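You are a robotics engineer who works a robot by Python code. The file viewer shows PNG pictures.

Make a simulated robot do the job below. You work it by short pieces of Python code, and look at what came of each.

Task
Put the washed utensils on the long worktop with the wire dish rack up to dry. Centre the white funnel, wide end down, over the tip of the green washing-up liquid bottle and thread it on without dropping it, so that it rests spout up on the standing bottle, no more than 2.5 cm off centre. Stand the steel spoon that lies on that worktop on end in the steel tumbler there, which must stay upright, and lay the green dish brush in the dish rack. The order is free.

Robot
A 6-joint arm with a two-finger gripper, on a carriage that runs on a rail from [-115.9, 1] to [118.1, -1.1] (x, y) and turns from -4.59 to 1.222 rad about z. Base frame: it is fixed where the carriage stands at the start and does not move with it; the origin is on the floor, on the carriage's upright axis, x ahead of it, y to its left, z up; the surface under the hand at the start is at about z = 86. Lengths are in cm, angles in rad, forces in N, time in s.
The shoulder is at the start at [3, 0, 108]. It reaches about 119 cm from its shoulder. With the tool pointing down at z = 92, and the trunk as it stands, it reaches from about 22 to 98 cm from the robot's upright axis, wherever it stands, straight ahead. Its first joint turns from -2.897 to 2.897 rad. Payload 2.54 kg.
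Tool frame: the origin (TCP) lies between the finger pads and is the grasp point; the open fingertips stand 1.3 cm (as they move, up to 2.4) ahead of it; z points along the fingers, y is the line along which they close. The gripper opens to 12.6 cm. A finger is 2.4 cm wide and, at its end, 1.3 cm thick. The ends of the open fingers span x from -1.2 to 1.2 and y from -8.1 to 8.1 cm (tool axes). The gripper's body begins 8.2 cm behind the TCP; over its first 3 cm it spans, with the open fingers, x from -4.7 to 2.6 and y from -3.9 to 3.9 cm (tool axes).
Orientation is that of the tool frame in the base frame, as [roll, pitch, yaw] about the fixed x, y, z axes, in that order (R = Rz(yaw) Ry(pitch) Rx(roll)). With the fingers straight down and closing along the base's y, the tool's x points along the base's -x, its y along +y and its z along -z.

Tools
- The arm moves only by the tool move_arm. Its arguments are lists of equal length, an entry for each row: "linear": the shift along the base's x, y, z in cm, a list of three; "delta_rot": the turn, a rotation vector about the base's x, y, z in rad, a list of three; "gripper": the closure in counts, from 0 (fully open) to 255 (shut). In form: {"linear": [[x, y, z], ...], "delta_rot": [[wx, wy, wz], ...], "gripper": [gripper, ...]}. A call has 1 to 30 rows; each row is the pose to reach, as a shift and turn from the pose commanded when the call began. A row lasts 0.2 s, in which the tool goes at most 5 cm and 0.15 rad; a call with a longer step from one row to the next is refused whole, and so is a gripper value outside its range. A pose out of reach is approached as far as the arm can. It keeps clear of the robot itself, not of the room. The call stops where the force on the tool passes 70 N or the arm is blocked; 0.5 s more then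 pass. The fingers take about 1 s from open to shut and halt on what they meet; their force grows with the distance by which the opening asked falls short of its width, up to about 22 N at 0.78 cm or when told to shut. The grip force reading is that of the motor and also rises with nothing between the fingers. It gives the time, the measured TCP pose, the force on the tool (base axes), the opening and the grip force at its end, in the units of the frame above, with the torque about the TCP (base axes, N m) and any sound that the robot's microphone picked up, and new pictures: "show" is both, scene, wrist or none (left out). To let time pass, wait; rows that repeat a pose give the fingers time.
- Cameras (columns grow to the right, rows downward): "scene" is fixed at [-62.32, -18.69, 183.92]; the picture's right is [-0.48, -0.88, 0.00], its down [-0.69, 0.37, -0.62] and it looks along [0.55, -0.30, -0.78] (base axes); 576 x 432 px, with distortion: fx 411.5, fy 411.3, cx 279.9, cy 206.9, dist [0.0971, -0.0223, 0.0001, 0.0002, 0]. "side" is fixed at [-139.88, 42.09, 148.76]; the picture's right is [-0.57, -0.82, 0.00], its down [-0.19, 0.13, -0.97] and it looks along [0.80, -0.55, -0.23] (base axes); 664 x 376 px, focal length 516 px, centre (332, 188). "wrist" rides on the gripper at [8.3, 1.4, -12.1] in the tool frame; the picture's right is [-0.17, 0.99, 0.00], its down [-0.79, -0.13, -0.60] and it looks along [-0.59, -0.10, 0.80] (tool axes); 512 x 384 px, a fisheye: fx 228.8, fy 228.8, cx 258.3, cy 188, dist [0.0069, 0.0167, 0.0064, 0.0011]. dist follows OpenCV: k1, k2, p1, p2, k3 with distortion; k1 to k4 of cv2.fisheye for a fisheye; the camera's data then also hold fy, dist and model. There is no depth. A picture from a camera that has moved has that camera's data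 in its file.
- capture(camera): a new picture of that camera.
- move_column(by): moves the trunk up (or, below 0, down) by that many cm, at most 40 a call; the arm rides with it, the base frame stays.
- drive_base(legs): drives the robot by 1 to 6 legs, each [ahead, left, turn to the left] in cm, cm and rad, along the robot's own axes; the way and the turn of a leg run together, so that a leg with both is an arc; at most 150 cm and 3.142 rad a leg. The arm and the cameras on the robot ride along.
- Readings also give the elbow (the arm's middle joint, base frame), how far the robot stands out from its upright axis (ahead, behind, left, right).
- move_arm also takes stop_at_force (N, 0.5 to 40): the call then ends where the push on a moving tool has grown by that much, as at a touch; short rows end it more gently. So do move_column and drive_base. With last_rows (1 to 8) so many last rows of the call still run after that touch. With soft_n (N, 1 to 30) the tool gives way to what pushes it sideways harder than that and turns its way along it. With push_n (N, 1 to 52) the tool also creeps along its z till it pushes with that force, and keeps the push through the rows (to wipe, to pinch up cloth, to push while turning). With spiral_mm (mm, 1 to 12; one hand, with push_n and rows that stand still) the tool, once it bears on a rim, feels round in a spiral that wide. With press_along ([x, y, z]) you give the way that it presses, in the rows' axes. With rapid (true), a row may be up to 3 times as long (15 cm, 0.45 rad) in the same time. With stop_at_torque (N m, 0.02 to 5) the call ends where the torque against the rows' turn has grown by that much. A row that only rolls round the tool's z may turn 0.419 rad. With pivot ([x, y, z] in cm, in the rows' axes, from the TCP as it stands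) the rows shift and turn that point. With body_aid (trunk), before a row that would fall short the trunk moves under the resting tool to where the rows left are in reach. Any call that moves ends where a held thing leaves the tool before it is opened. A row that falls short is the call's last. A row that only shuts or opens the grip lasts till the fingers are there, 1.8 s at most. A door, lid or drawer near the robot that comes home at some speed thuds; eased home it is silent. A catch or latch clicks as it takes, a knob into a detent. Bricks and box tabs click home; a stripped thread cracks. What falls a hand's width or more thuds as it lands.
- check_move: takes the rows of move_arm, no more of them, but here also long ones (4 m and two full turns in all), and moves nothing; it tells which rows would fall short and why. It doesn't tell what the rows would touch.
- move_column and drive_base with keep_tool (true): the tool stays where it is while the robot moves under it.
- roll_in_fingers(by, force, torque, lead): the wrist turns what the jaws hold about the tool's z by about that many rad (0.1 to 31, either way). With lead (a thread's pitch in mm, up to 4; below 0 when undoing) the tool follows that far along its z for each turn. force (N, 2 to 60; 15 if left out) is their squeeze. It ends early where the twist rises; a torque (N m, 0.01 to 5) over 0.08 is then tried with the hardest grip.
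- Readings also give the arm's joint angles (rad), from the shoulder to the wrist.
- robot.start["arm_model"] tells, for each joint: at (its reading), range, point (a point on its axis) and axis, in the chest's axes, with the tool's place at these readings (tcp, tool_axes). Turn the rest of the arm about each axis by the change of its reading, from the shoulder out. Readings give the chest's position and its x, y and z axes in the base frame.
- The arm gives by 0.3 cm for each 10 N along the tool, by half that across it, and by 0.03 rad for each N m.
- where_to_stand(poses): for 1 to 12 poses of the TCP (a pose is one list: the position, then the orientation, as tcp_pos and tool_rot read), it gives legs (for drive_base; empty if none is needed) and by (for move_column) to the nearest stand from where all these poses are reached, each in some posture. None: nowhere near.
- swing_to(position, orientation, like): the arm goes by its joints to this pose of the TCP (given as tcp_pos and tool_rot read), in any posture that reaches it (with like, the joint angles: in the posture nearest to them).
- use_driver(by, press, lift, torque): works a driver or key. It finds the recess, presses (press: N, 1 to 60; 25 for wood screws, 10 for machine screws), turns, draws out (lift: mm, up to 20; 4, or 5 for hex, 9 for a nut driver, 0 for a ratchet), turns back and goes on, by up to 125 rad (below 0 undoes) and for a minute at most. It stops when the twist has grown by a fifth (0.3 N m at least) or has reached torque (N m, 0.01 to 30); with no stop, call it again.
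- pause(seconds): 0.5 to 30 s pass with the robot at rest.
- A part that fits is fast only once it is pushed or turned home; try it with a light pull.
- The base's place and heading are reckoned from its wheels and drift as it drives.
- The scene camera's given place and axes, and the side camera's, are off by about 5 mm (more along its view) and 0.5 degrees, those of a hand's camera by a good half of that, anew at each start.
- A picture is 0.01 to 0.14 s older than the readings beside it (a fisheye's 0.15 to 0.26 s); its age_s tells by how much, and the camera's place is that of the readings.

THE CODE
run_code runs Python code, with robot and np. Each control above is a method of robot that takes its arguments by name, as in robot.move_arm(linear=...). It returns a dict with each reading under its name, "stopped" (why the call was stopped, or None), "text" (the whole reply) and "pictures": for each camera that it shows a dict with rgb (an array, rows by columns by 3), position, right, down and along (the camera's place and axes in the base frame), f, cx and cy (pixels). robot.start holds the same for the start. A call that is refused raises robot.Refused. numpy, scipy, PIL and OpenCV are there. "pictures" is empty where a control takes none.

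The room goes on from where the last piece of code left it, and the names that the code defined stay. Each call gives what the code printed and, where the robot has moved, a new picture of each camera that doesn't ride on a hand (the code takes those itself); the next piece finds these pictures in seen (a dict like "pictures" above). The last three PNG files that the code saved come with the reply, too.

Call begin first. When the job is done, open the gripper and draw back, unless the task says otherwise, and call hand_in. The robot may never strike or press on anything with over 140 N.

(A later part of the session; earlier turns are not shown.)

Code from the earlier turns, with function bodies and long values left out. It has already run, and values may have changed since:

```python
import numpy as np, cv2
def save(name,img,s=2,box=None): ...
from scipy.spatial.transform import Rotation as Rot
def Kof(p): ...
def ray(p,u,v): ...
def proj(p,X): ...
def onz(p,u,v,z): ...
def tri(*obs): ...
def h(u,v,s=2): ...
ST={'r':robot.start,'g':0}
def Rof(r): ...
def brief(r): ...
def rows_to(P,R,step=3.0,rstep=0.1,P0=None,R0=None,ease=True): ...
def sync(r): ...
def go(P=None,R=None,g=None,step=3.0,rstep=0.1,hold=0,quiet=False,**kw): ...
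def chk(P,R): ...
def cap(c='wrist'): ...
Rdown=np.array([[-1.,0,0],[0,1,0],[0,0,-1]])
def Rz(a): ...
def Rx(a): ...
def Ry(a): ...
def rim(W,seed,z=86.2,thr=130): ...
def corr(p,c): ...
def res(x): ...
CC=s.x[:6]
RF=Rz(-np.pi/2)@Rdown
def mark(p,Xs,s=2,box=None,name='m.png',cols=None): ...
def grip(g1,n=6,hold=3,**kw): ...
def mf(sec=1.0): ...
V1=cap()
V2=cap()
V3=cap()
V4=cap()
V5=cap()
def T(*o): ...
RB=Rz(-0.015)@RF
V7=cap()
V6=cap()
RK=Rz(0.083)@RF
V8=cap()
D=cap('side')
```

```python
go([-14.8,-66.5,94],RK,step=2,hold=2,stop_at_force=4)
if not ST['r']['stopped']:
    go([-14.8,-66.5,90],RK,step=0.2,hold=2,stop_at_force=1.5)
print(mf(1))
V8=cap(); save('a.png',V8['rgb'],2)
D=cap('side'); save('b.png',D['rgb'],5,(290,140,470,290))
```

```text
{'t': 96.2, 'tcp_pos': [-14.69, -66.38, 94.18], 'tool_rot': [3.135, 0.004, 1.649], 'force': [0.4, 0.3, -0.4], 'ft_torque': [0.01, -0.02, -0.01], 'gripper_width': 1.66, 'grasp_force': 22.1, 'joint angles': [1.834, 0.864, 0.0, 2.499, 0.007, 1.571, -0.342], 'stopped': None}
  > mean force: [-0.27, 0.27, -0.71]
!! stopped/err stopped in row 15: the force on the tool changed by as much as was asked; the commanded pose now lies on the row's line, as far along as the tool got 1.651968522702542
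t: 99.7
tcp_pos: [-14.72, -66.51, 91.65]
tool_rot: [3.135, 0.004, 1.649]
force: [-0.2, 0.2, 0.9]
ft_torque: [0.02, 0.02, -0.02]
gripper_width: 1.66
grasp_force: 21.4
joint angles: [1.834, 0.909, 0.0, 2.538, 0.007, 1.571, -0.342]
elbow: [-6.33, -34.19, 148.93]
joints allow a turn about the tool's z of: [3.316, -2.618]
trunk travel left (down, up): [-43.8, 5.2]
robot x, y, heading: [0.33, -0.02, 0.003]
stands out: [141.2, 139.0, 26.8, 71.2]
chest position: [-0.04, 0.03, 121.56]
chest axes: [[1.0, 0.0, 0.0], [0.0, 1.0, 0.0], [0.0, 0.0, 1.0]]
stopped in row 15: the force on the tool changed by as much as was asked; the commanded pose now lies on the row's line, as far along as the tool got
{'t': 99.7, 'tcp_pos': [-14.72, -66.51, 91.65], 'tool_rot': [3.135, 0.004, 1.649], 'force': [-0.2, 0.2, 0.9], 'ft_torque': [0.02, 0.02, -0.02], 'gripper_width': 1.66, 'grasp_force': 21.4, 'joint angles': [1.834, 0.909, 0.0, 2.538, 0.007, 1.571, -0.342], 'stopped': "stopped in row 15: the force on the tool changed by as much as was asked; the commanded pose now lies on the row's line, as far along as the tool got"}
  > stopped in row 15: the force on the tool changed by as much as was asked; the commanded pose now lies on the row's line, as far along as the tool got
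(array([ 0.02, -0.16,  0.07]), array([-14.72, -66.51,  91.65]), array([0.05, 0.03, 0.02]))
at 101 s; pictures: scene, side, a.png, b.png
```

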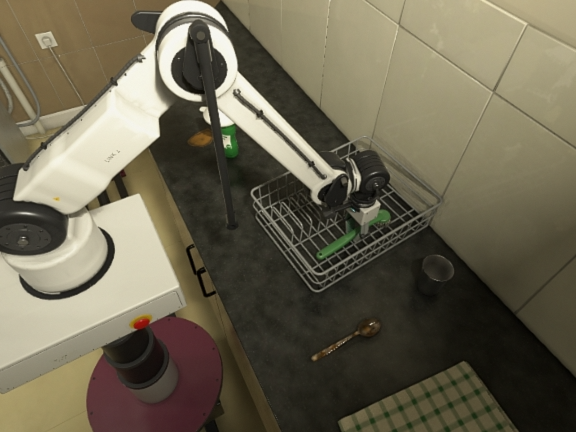

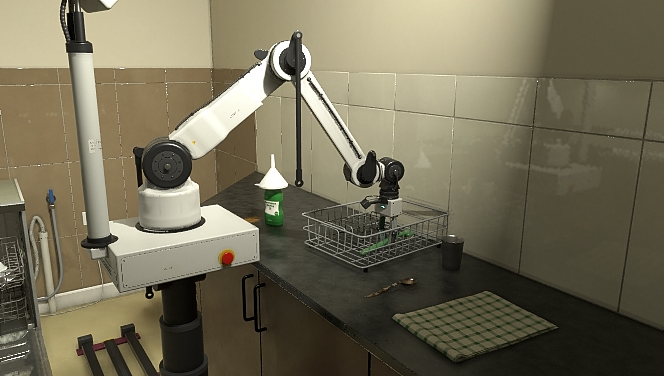

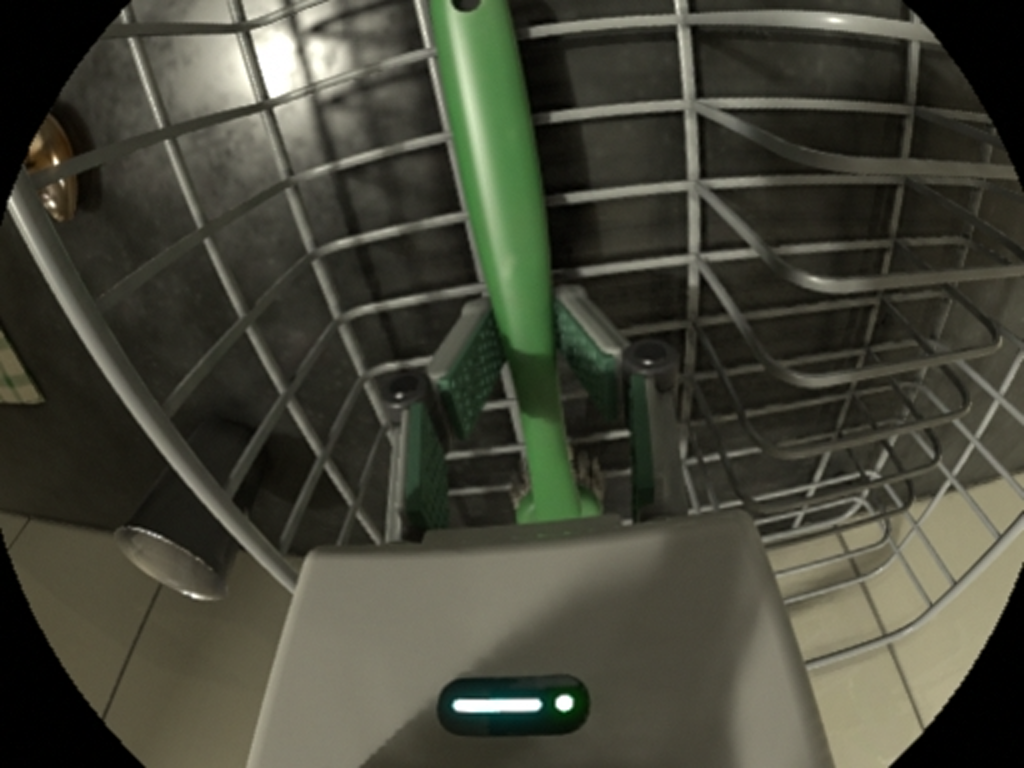

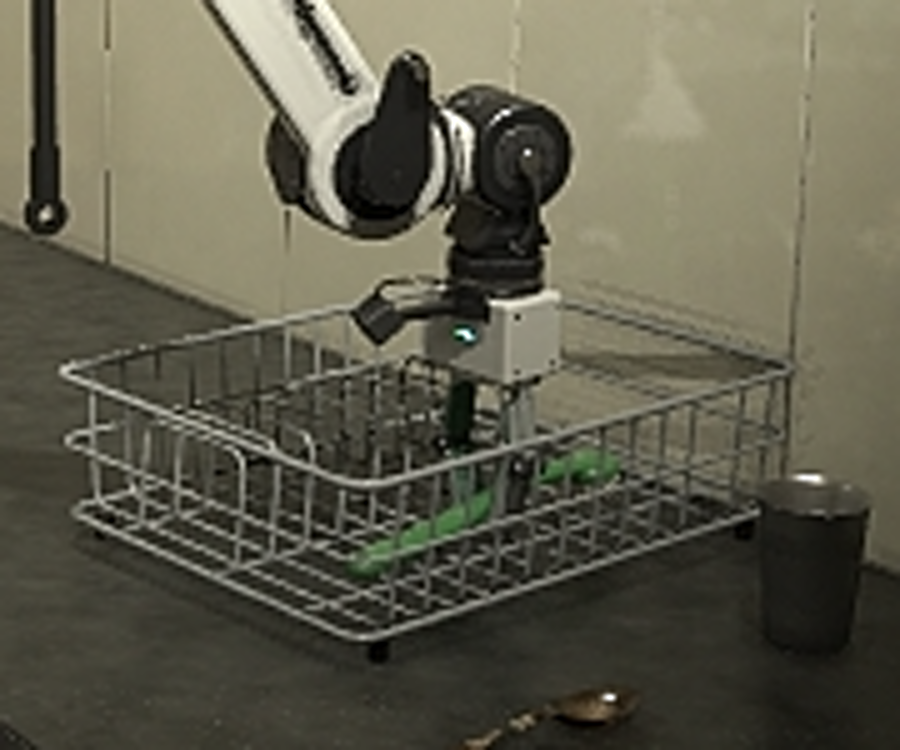

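```python
go(ST['P']+[0,0,-0.1],hold=1); print(mf(1))
ST['g']=228
grip(165,n=10,hold=3)
V8=cap(); save('c.png',V8['rgb'],2)
go(ST['P']+[0,0,18],hold=3,step=2)
V8=cap(); save('a.png',V8['rgb'],2)
D=cap('side'); save('b.png',D['rgb'],5,(290,140,470,290))
```

```text
{'t': 101.2, 'tcp_pos': [-14.72, -66.51, 91.65], 'tool_rot': [3.135, 0.004, 1.649], 'force': [-1.0, -0.4, 1.9], 'ft_torque': [0.03, 0.01, 0.0], 'gripper_width': 1.66, 'grasp_force': 21.4, 'joint angles': [1.834, 0.909, 0.0, 2.538, 0.007, 1.571, -0.342], 'stopped': None}
(array([-0.07, -0.16,  2.64]), array([-14.72, -66.51,  91.65]), array([ 0.03, -0.02,  0.02]))
{'t': 105.2, 'tcp_pos': [-14.66, -66.46, 91.61], 'tool_rot': [3.135, 0.002, 1.649], 'force': [-0.5, -0.9, -0.4], 'ft_torque': [-0.01, 0.0, 0.01], 'gripper_width': 4.31, 'grasp_force': 0.1, 'joint angles': [1.833, 0.911, 0.0, 2.538, 0.007, 1.571, -0.342], 'stopped': None}
  > mean force: [0.0, -0.04, 0.36]
{'t': 107.7, 'tcp_pos': [-14.66, -66.41, 109.53], 'tool_rot': [3.135, 0.002, 1.649], 'force': [-0.2, -0.5, 0.8], 'ft_torque': [0.04, 0.0, -0.03], 'gripper_width': 4.31, 'grasp_force': 0.1, 'joint angles': [1.834, 0.618, 0.0, 2.222, 0.007, 1.571, -0.342], 'stopped': None}
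  > mean force: [-0.12, -0.25, 0.89]
at 108 s; pictures: scene, side, c.png, a.png, b.png
```

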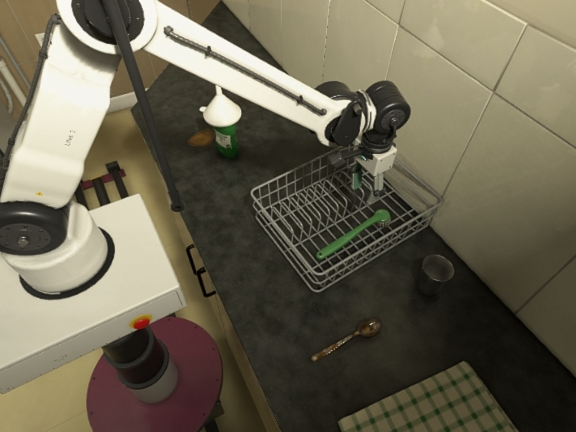

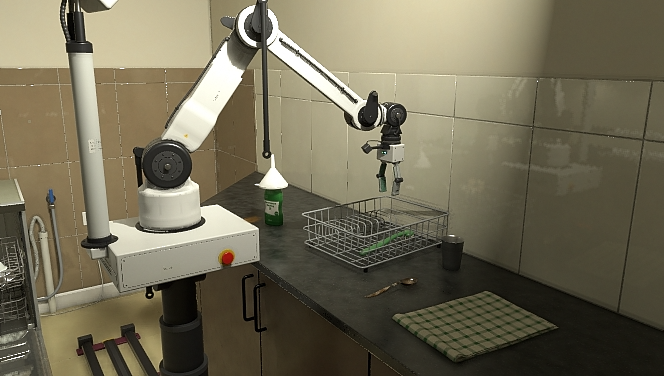

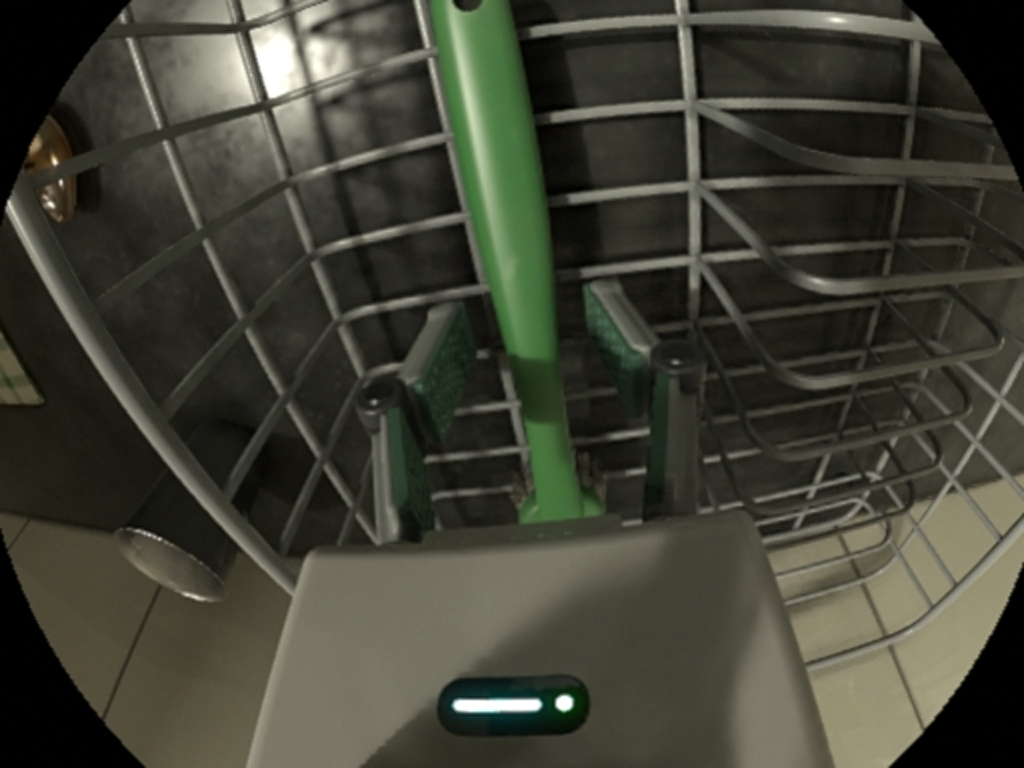

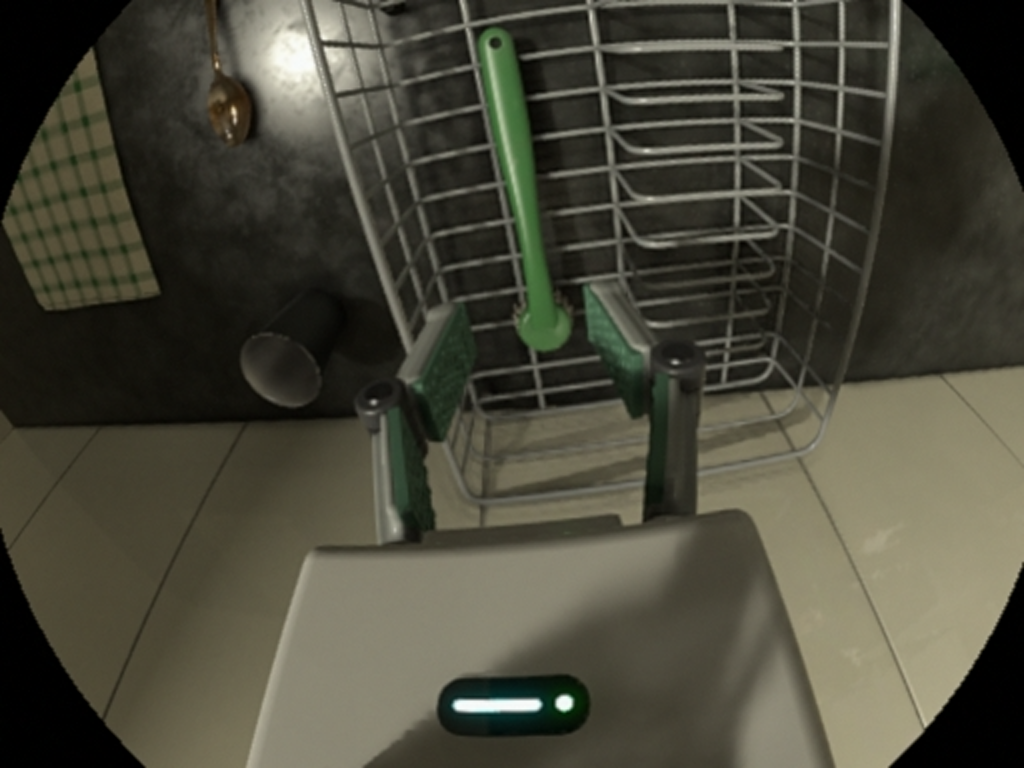

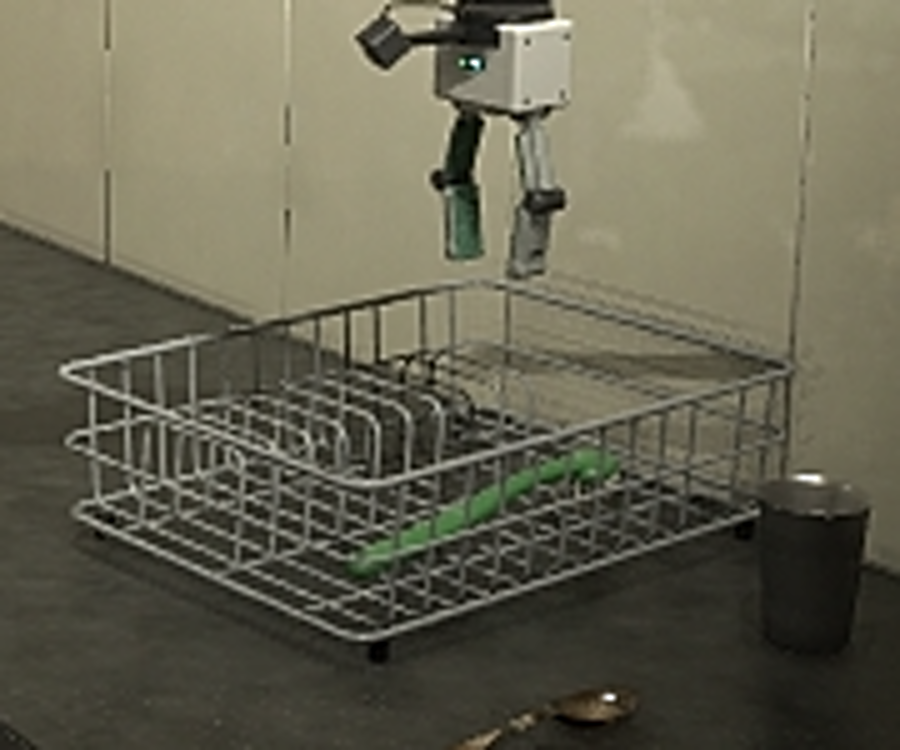

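```python
go([-40,-50,110],RF,hold=1,quiet=True)
go([-44,-47,97],Ry(-0.3)@Rdown,g=100,hold=3,rstep=0.12); U1=cap()
print(ST['r']['elbow'])
save('a.png',U1['rgb'],2)
```

```text
{'t': 114.4, 'tcp_pos': [-43.94, -47.1, 97.05], 'tool_rot': [-3.134, 0.298, -3.134], 'force': [-0.4, 0.3, 0.1], 'ft_torque': [0.0, 0.0, 0.02], 'gripper_width': 7.52, 'grasp_force': 0.1, 'joint angles': [2.426, 0.871, 0.0, 2.421, 0.202, 1.791, -2.409], 'stopped': None}
  > mean force: [0.03, 0.1, -0.35]
[-22.77, -22.42, 150.34]
at 114 s; pictures: scene, side, a.png
```

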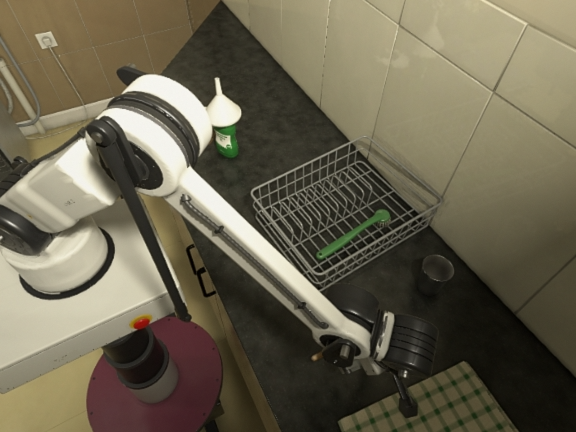

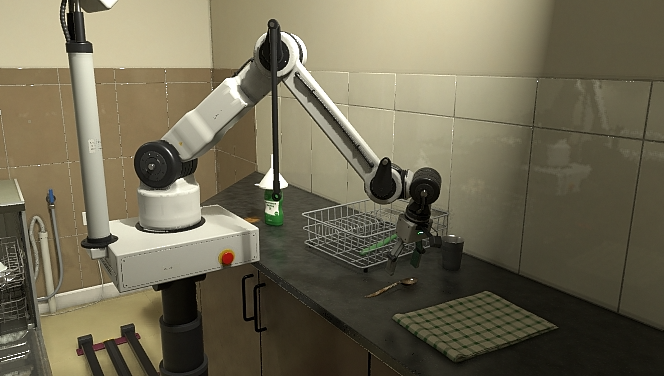

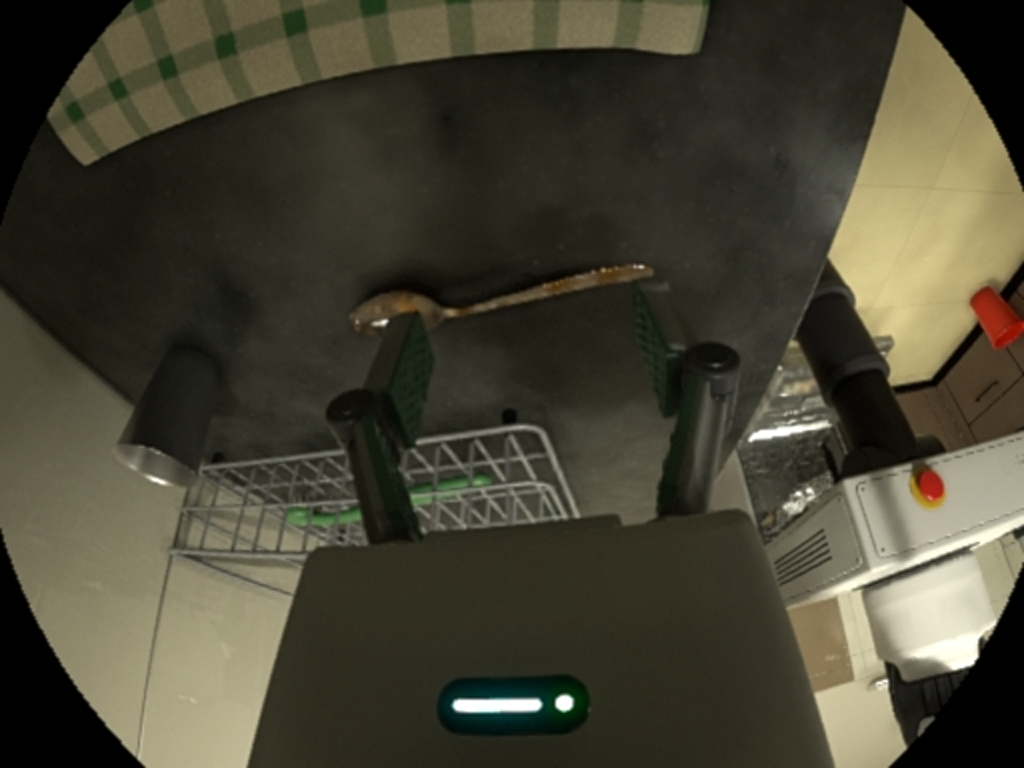

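```python
a=np.array([-36.77,-39.95,0]);b=np.array([-37.15,-52.35,0]); n=np.cross(b-a,[0,0,1]); n/=np.linalg.norm(n)
U=corr(U1,CC)
for q in [(653,271),(630,273),(600,277),(570,284),(540,292),(510,299),(480,307),(455,313),(352,320)]:
    o,d=ray(U,*h(*q)); t=((a-o)@n)/(d@n); print(q,o+t*d)
print(T((V1,236,33),(V4,504,91),(U1,654,271)))
print(T((V2,615,445),(V3,581,291),(V8,281,370),(U1,156,466)))
al=0.40
RG=Rz(-0.03)@Rx(-al)@RF
print('tool z',RG[:,2],'tool x',RG[:,0])
tau=0.90
RI=Rx(-tau)@Rz(np.pi/2)@Rdown
print('tool z',RI[:,2],'tool x',RI[:,0])
def pose(P,R): return list(map(float,P))+list(map(float,Rot.from_matrix(R).as_euler('xyz')))
print(robot.where_to_stand(poses=[pose([-37,-45,88.3],RG),pose([-35,-77,99],RI),pose([-35,-77,112],RI)])['text'])
save('a.png',U1['rgb'],6,(160,110,340,185))
```

```text
(653, 271) [-36.76 -39.57  85.47]
(630, 273) [-36.8  -41.05  85.47]
(600, 277) [-36.86 -42.95  85.58]
(570, 284) [-36.92 -44.85  85.94]
(540, 292) [-36.98 -46.71  86.35]
(510, 299) [-37.03 -48.53  86.65]
(480, 307) [-37.09 -50.35  87.01]
(455, 313) [-37.14 -51.87  87.25]
(352, 320) [-37.35 -58.78  86.54]
(array([-36.88, -39.8 ,  85.68]), array([0.06, 0.2 , 0.24]))
(array([-35.01, -75.66,  94.9 ]), array([0.08, 0.15, 0.09, 0.18]))
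tool z [-0.01 -0.39 -0.92] tool x [ 0.03  0.92 -0.39]
tool z [ 0.   -0.78 -0.62] tool x [-0.   -0.62  0.78]
legs: []
by: -10.0
at 114 s; pictures: scene, side, a.png
```

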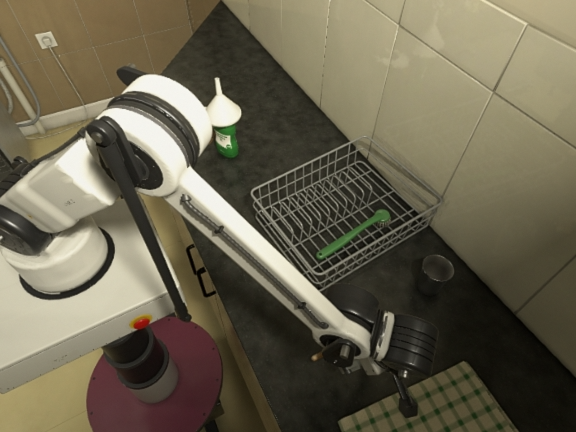

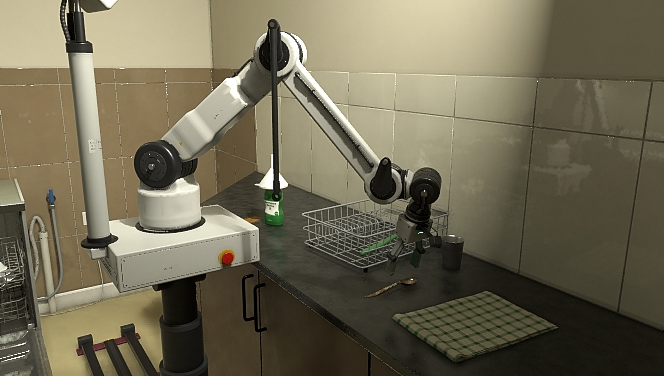

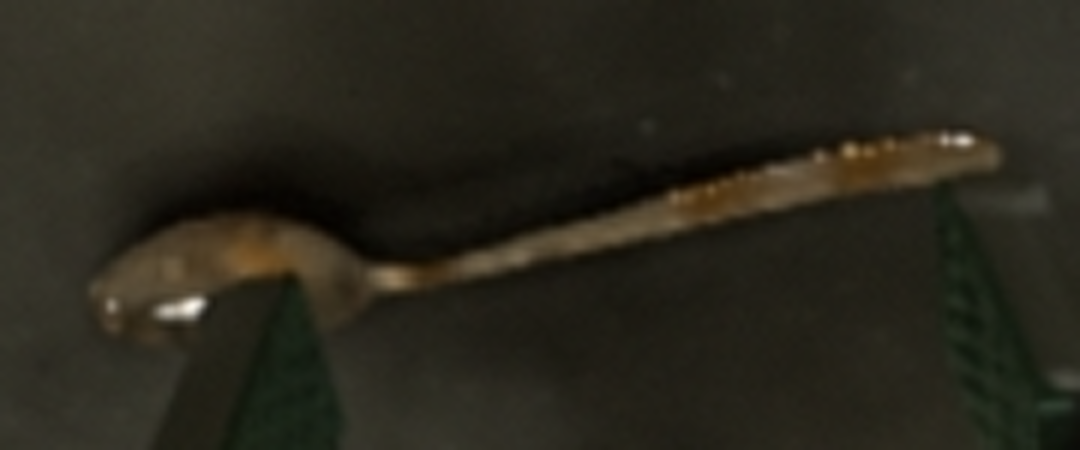

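```python
al=0.26
RG=Rz(-0.03)@Rx(-al)@RF
go([-40,-46,104],RF,g=185,hold=1,rstep=0.12)
r=robot.move_column(by=-10,keep_tool=True); brief(r); sync(r)
tipc=np.array([-36.95,-45.7,85.75])   # centre of the fingertip edge at grasp
PG=tipc-2.4*RG[:,2]; print(PG)
chk(PG,RG)
go(PG-5*RG[:,2],RG,hold=3,step=2)
U2=cap(); mark(corr(U2,CC),[ST['P']+2.4*RG[:,2],tipc,[-36.88,-39.8,85.68],[-37.15,-52.35,87.3]],3,(100,0,420,300),'a.png',[(255,0,0),(0,0,255),(255,255,0),(255,255,0)])
print(ST['r']['elbow'])
```

```text
{'t': 118.0, 'tcp_pos': [-39.95, -45.89, 103.98], 'tool_rot': [-3.134, -0.006, 1.569], 'force': [0.5, -0.9, -0.6], 'ft_torque': [0.02, -0.03, 0.01], 'gripper_width': 3.39, 'grasp_force': 0.1, 'joint angles': [2.318, 0.607, 0.0, 2.417, -0.009, 1.571, -0.747], 'stopped': None}
{'t': 120.1, 'tcp_pos': [-40.0, -45.92, 104.01], 'tool_rot': [-3.135, -0.007, 1.571], 'force': [0.6, -0.1, 0.2], 'ft_torque': [0.0, 0.0, 0.01], 'gripper_width': 3.39, 'grasp_force': 0.0, 'joint angles': [2.32, 0.454, 0.0, 2.203, -0.009, 1.573, -0.749], 'stopped': None}
[-36.93 -45.08  88.07]
every row is in reach
{'t': 122.0, 'tcp_pos': [-36.88, -43.58, 92.83], 'tool_rot': [3.139, 0.268, 1.545], 'force': [-0.7, 0.4, 0.6], 'ft_torque': [-0.02, 0.03, 0.02], 'gripper_width': 3.39, 'grasp_force': 0.1, 'joint angles': [2.386, 0.529, 0.0, 2.574, 0.194, 1.386, -0.806], 'stopped': None}
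  > mean force: [0.37, -0.04, -0.22]
[-13.33, -15.58, 150.17]
at 122 s; pictures: scene, side, a.png
```

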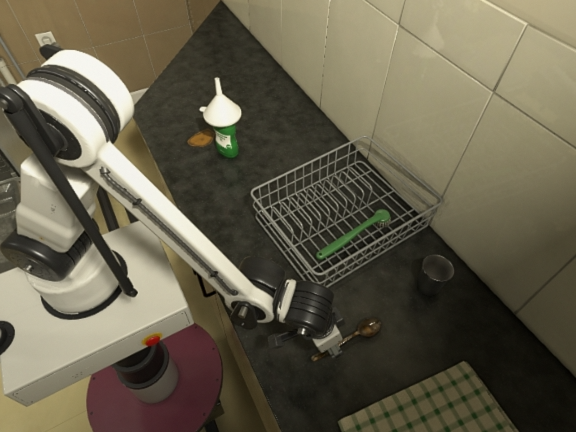

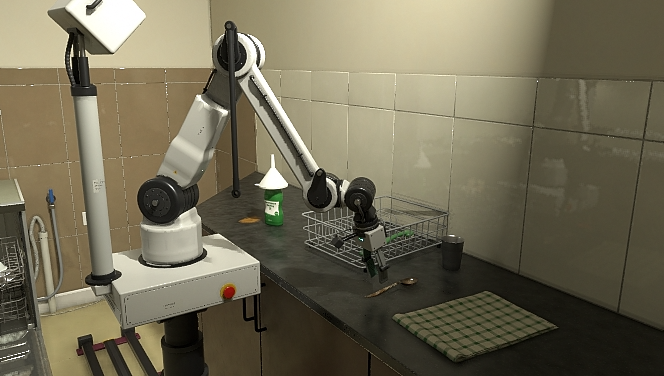

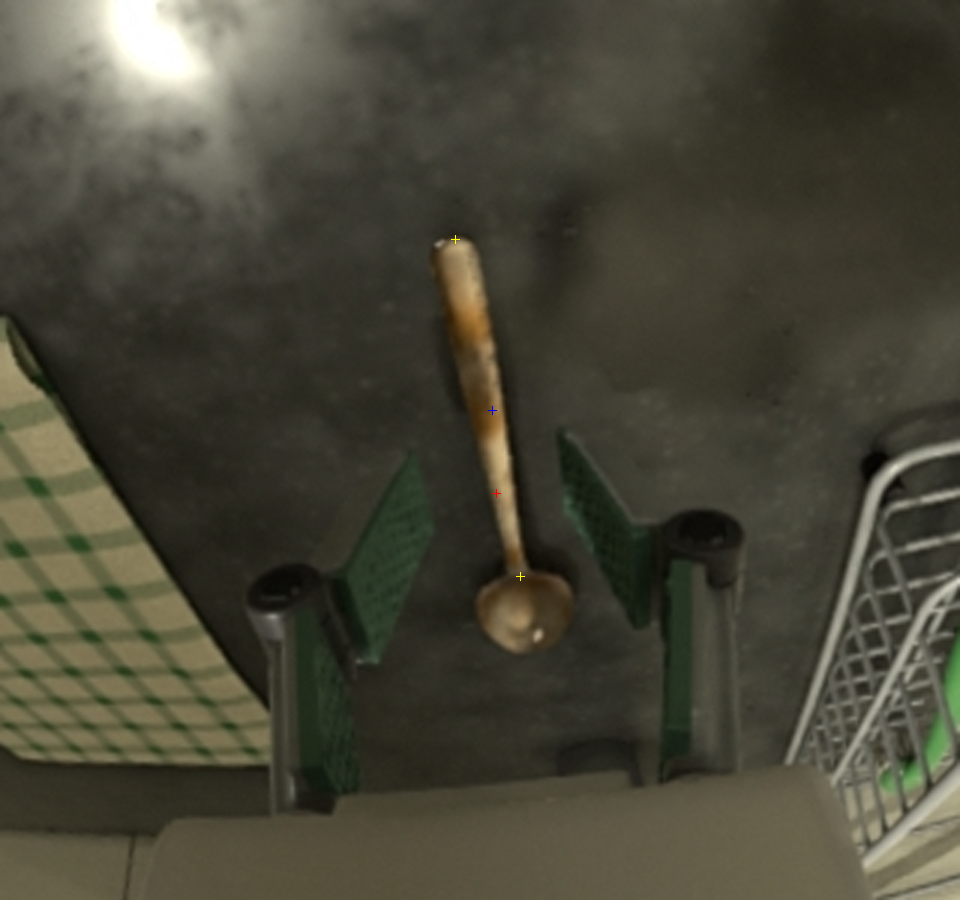

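```python
PG=PG+[-0.1,-0.1,0]
go(PG-1.2*RG[:,2],RG,g=200,hold=2,step=1,stop_at_force=3)
if not ST['r']['stopped']:
    go(ST['P']+[0,-0.3,-2.0],RG,hold=2,step=0.1,stop_at_force=2)
print(mf(1))
U2=cap(); mark(corr(U2,CC),[ST['P']+2.4*RG[:,2]],3,(100,0,420,300),'a.png',[(255,0,0),(0,0,255),(255,255,0),(255,255,0)])
D=cap('side'); save('b.png',D['rgb'],8,(340,240,440,310))
```

```text
{'t': 124.1, 'tcp_pos': [-37.04, -44.84, 89.14], 'tool_rot': [3.137, 0.264, 1.544], 'force': [-1.0, 0.5, 0.1], 'ft_torque': [0.0, 0.02, 0.02], 'gripper_width': 2.61, 'grasp_force': 0.0, 'joint angles': [2.37, 0.618, 0.0, 2.646, 0.19, 1.384, -0.791], 'stopped': None}
  > mean force: [-0.17, 0.66, -0.37]
!! stopped/err stopped in row 8: the force on the tool changed by as much as was asked; the commanded pose now lies on the row's line, as far along as the tool got 1.3786803677173878
t: 126.3
tcp_pos: [-36.92, -44.98, 88.59]
tool_rot: [3.139, 0.264, 1.546]
force: [0.2, 0.2, 1.0]
ft_torque: [0.0, 0.05, 0.03]
gripper_width: 2.61
grasp_force: 0.0
joint angles: [2.37, 0.63, 0.0, 2.658, 0.188, 1.384, -0.791]
elbow: [-15.84, -18.45, 147.8]
joints allow a turn about the tool's z of: [3.665, -2.094]
trunk travel left (down, up): [-33.8, 15.2]
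robot x, y, heading: [0.33, -0.02, 0.003]
stands out: [141.2, 139.0, 26.8, 47.1]
chest position: [0.12, 0.05, 111.65]
chest axes: [[1.0, 0.0, 0.0], [0.0, 1.0, 0.0], [0.0, 0.0, 1.0]]
stopped in row 8: the force on the tool changed by as much as was asked; the commanded pose now lies on the row's line, as far along as the tool got
{'t': 126.3, 'tcp_pos': [-36.92, -44.98, 88.59], 'tool_rot': [3.139, 0.264, 1.546], 'force': [0.2, 0.2, 1.0], 'ft_torque': [0.0, 0.05, 0.03], 'gripper_width': 2.61, 'grasp_force': 0.0, 'joint angles': [2.37, 0.63, 0.0, 2.658, 0.188, 1.384, -0.791], 'stopped': "stopped in row 8: the force on the tool changed by as much as was asked; the commanded pose now lies on the row's line, as far along as the tool got"}
  > stopped in row 8: the force on the tool changed by as much as was asked; the commanded pose now lies on the row's line, as far along as the tool got
(array([ 0.04, -0.16,  0.03]), array([-36.92, -44.98,  88.59]), array([-0.02, -0.03,  0.01]))
at 127 s; pictures: scene, side, a.png, b.png
```

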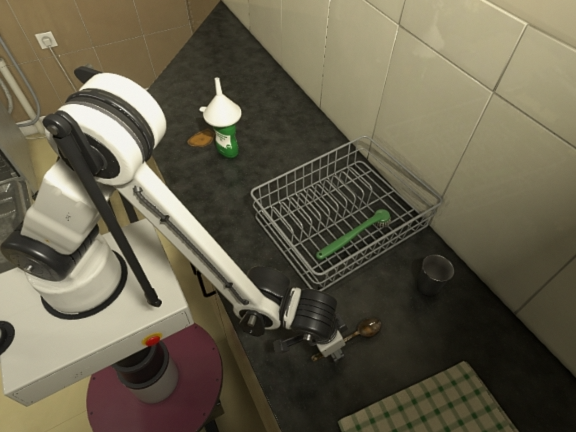

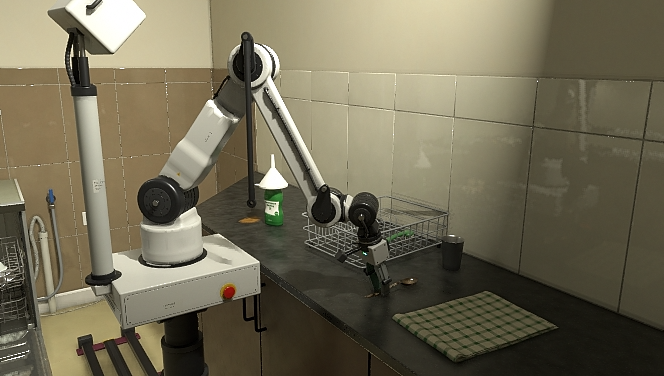

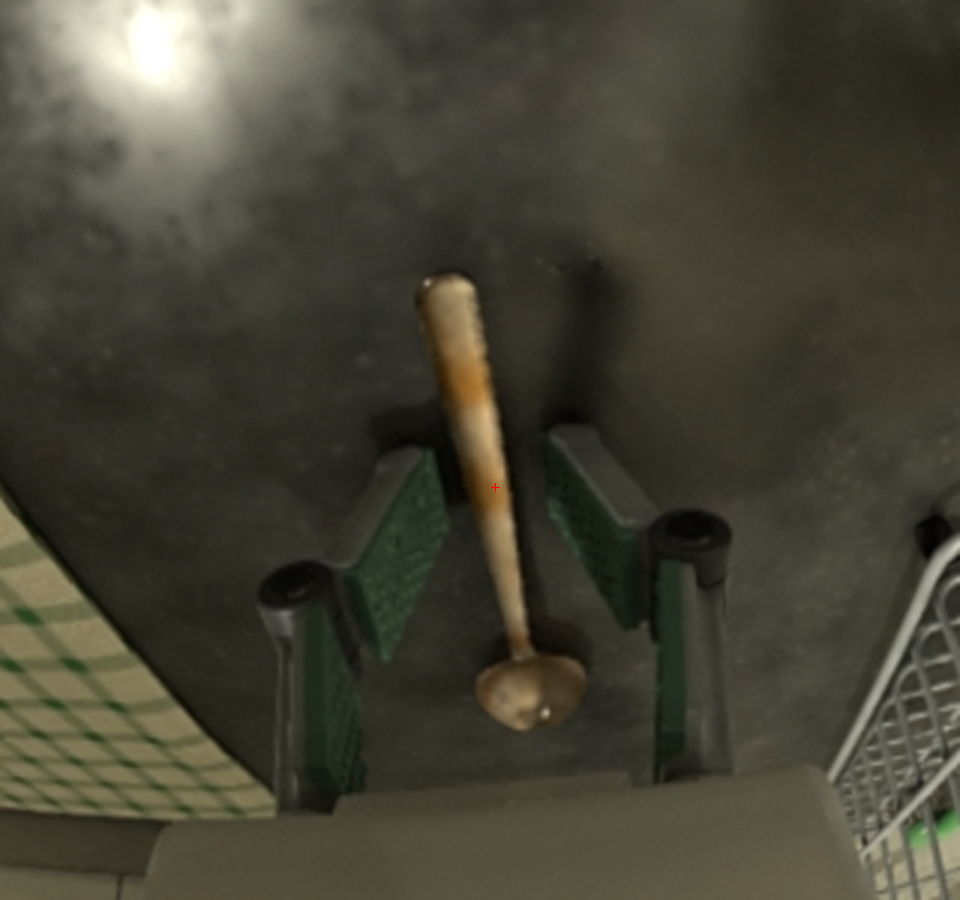

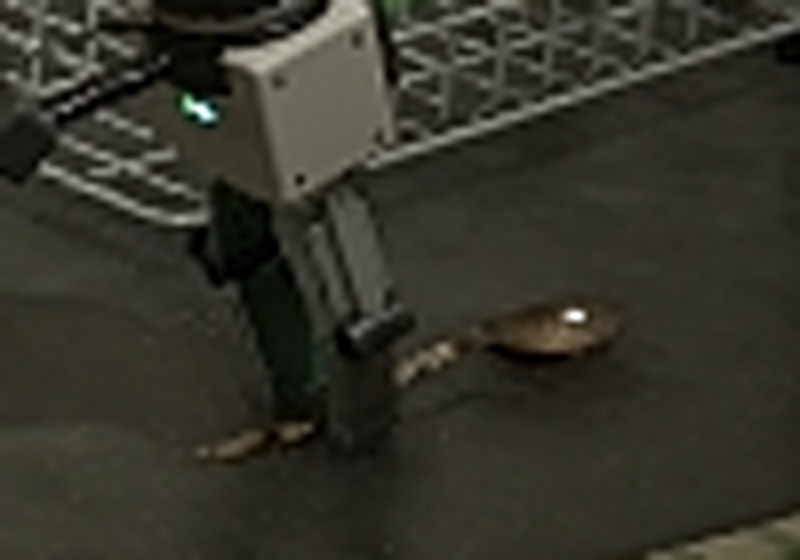

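```python
for i in range(8):
    go(ST['P']+[0,0,-0.1],hold=1,quiet=True); f,p_,t=mf(0.6); print(f,p_,t)
    if f[2]>1.5: break
```

```text
[0.73 1.25 2.42] [-36.95 -45.02  88.58] [ 0.06  0.05 -0.03]
at 128 s; pictures: scene, side
```

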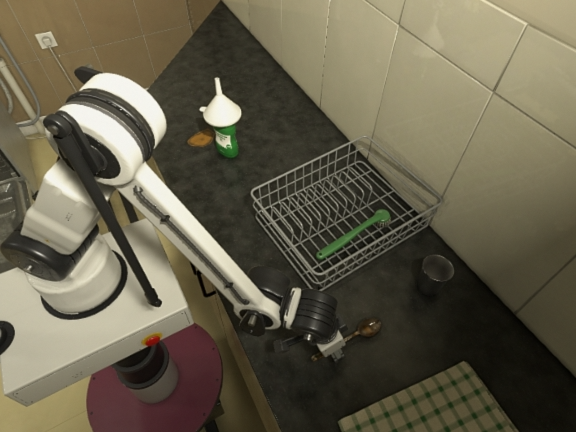

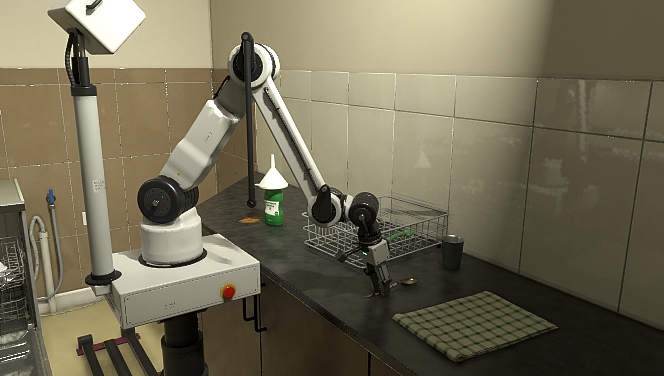

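```python
go(ST['P']+[0,0,0.35],hold=1,quiet=True)
go(ST['P']+[-0.12,-0.2,-0.1],hold=1); print(mf(0.6))
grip(255,n=12,hold=3)
U3=cap(); mark(corr(U3,CC),[],3,(100,0,420,300),'c.png')
go(ST['P']+[0,0,4],hold=3,step=0.7)
U4=cap(); mark(corr(U4,CC),[],3,(100,0,420,300),'a.png')
D=cap('side'); save('b.png',D['rgb'],8,(340,230,440,310))
```

```text
{'t': 129.7, 'tcp_pos': [-37.03, -45.17, 88.84], 'tool_rot': [3.137, 0.264, 1.544], 'force': [-0.8, 0.0, 0.0], 'ft_torque': [-0.01, -0.03, 0.02], 'gripper_width': 2.61, 'grasp_force': 0.1, 'joint angles': [2.368, 0.63, 0.0, 2.649, 0.188, 1.384, -0.789], 'stopped': None}
(array([0.11, 0.46, 0.53]), array([-37.02, -45.17,  88.83]), array([ 0.  , -0.02, -0.03]))
{'t': 134.1, 'tcp_pos': [-37.02, -45.17, 88.82], 'tool_rot': [3.137, 0.264, 1.546], 'force': [0.2, 0.4, -0.1], 'ft_torque': [0.01, 0.0, 0.01], 'gripper_width': 0.89, 'grasp_force': 14.7, 'joint angles': [2.368, 0.63, 0.0, 2.649, 0.188, 1.384, -0.789], 'stopped': None}
  > mean force: [0.09, -0.05, 0.0]
!! stopped/err stopped in row 6: the held thing left the tool; the commanded pose is now the measured one 1.5730861387730881
t: 135.6
tcp_pos: [-37.13, -45.22, 91.17]
tool_rot: [3.137, 0.263, 1.546]
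force: [-0.6, 0.9, -0.3]
ft_torque: [-0.02, -0.03, -0.01]
gripper_width: 0.03
grasp_force: 18.1
joint angles: [2.368, 0.578, 0.0, 2.595, 0.188, 1.384, -0.789]
elbow: [-14.88, -17.13, 149.45]
joints allow a turn about the tool's z of: [3.665, -2.094]
trunk travel left (down, up): [-33.8, 15.2]
robot x, y, heading: [0.33, -0.02, 0.003]
stands out: [141.2, 139.0, 26.8, 47.3]
chest position: [0.1, 0.03, 111.65]
chest axes: [[1.0, 0.0, 0.0002], [0.0, 1.0, 0.0002], [-0.0002, -0.0002, 1.0]]
stopped in row 6: the held thing left the tool; the commanded pose is now the measured one
{'t': 135.6, 'tcp_pos': [-37.13, -45.22, 91.17], 'tool_rot': [3.137, 0.263, 1.546], 'force': [-0.6, 0.9, -0.3], 'ft_torque': [-0.02, -0.03, -0.01], 'gripper_width': 0.03, 'grasp_force': 18.1, 'joint angles': [2.368, 0.578, 0.0, 2.595, 0.188, 1.384, -0.789], 'stopped': 'stopped in row 6: the held thing left the tool; the commanded pose is now the measured one'}
  > stopped in row 6: the held thing left the tool; the commanded pose is now the measured one
at 136 s; pictures: scene, side, c.png, a.png, b.png
```

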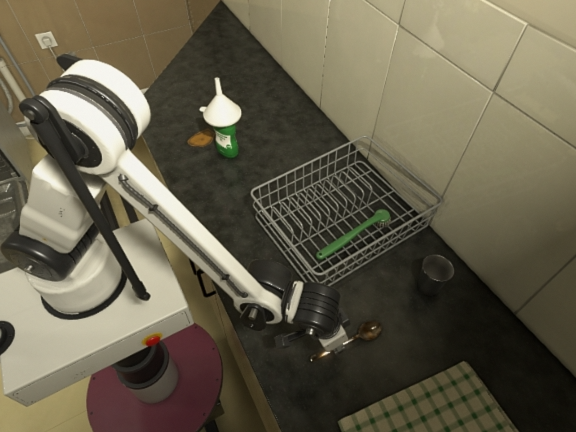

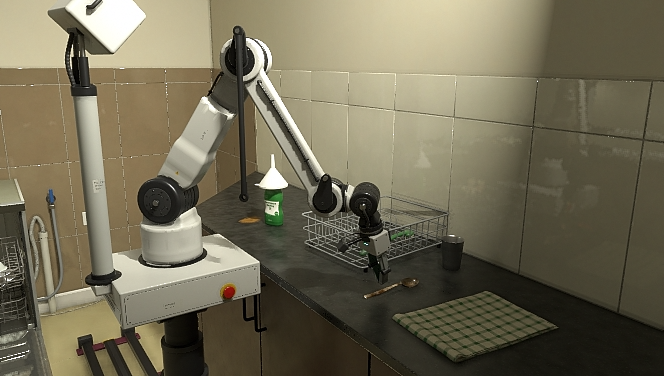

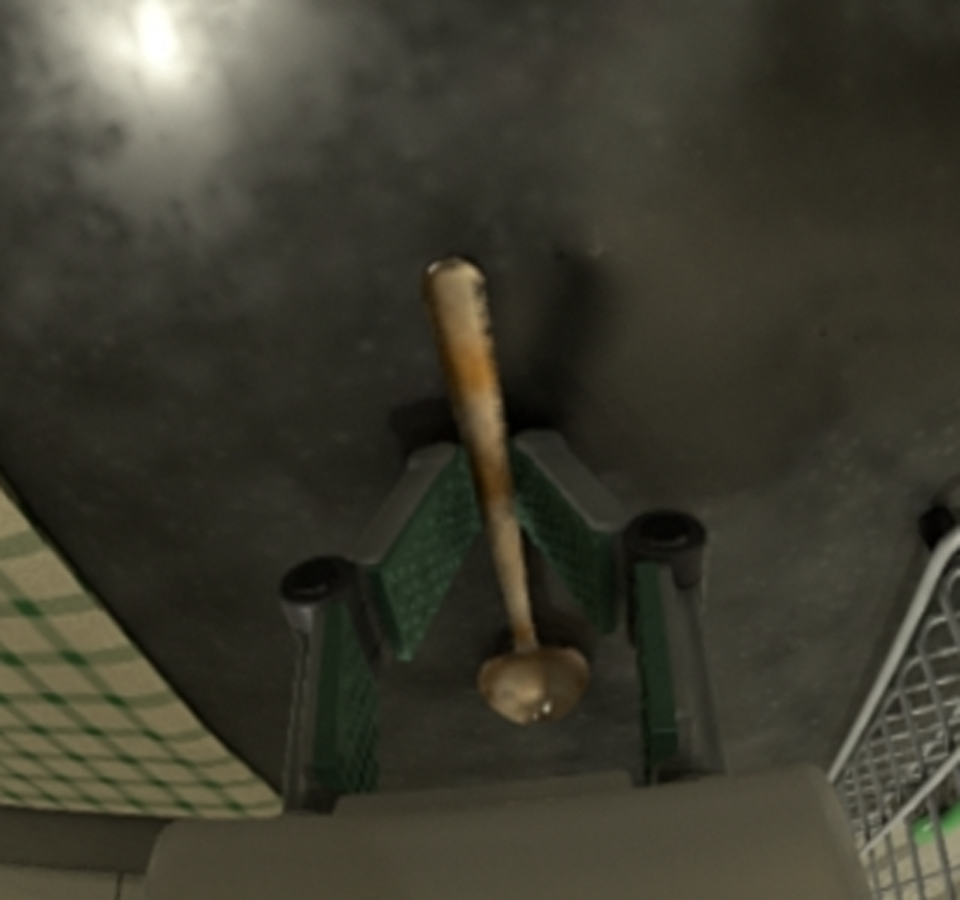

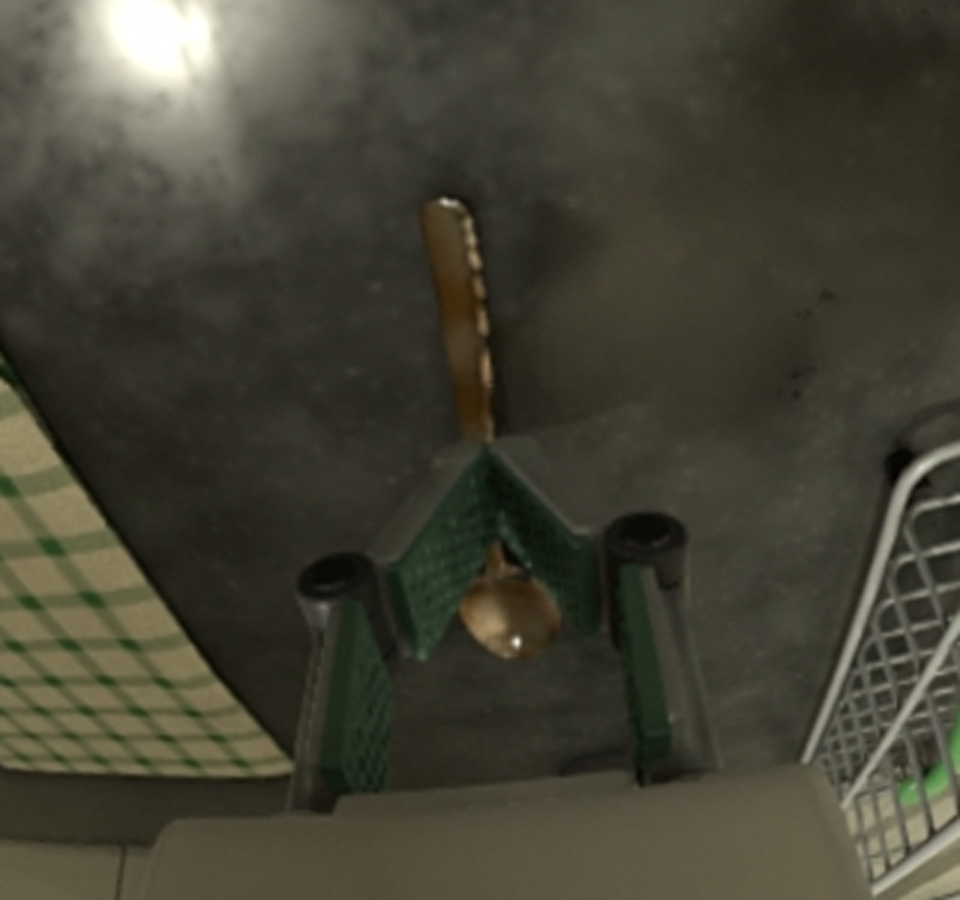

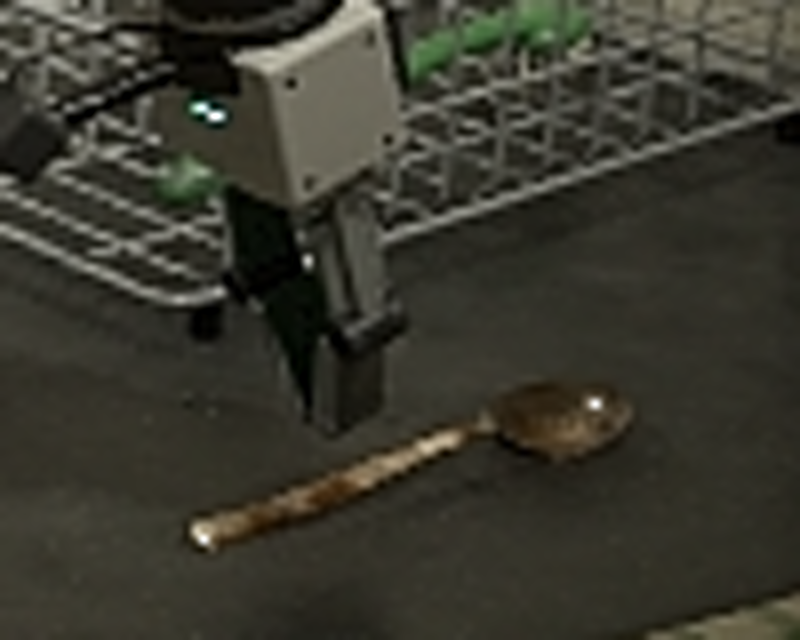

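```python
go([-37.05,-45.5,93.5],RG,g=195,hold=3,step=1.5)
robot.pause(seconds=6)
U5=cap(); mark(corr(U5,CC),[[-36.95,-45.7,86.1],[-36.88,-39.8,85.68],[-37.15,-52.35,87.3],[-37.41,-58.5,87.0]],3,(100,0,420,300),'a.png',[(0,0,255),(255,255,0),(255,255,0),(255,255,0)])
D=cap('side'); save('b.png',D['rgb'],8,(340,230,440,310))
```

```text
{'t': 136.7, 'tcp_pos': [-36.91, -45.44, 93.56], 'tool_rot': [-3.14, 0.26, 1.537], 'force': [0.3, 0.7, -0.7], 'ft_torque': [0.02, -0.03, 0.01], 'gripper_width': 2.89, 'grasp_force': 0.1, 'joint angles': [2.361, 0.529, 0.0, 2.541, 0.18, 1.382, -0.775], 'stopped': None}
  > mean force: [-0.13, -0.26, 0.49]
at 143 s; pictures: scene, side, a.png, b.png
```

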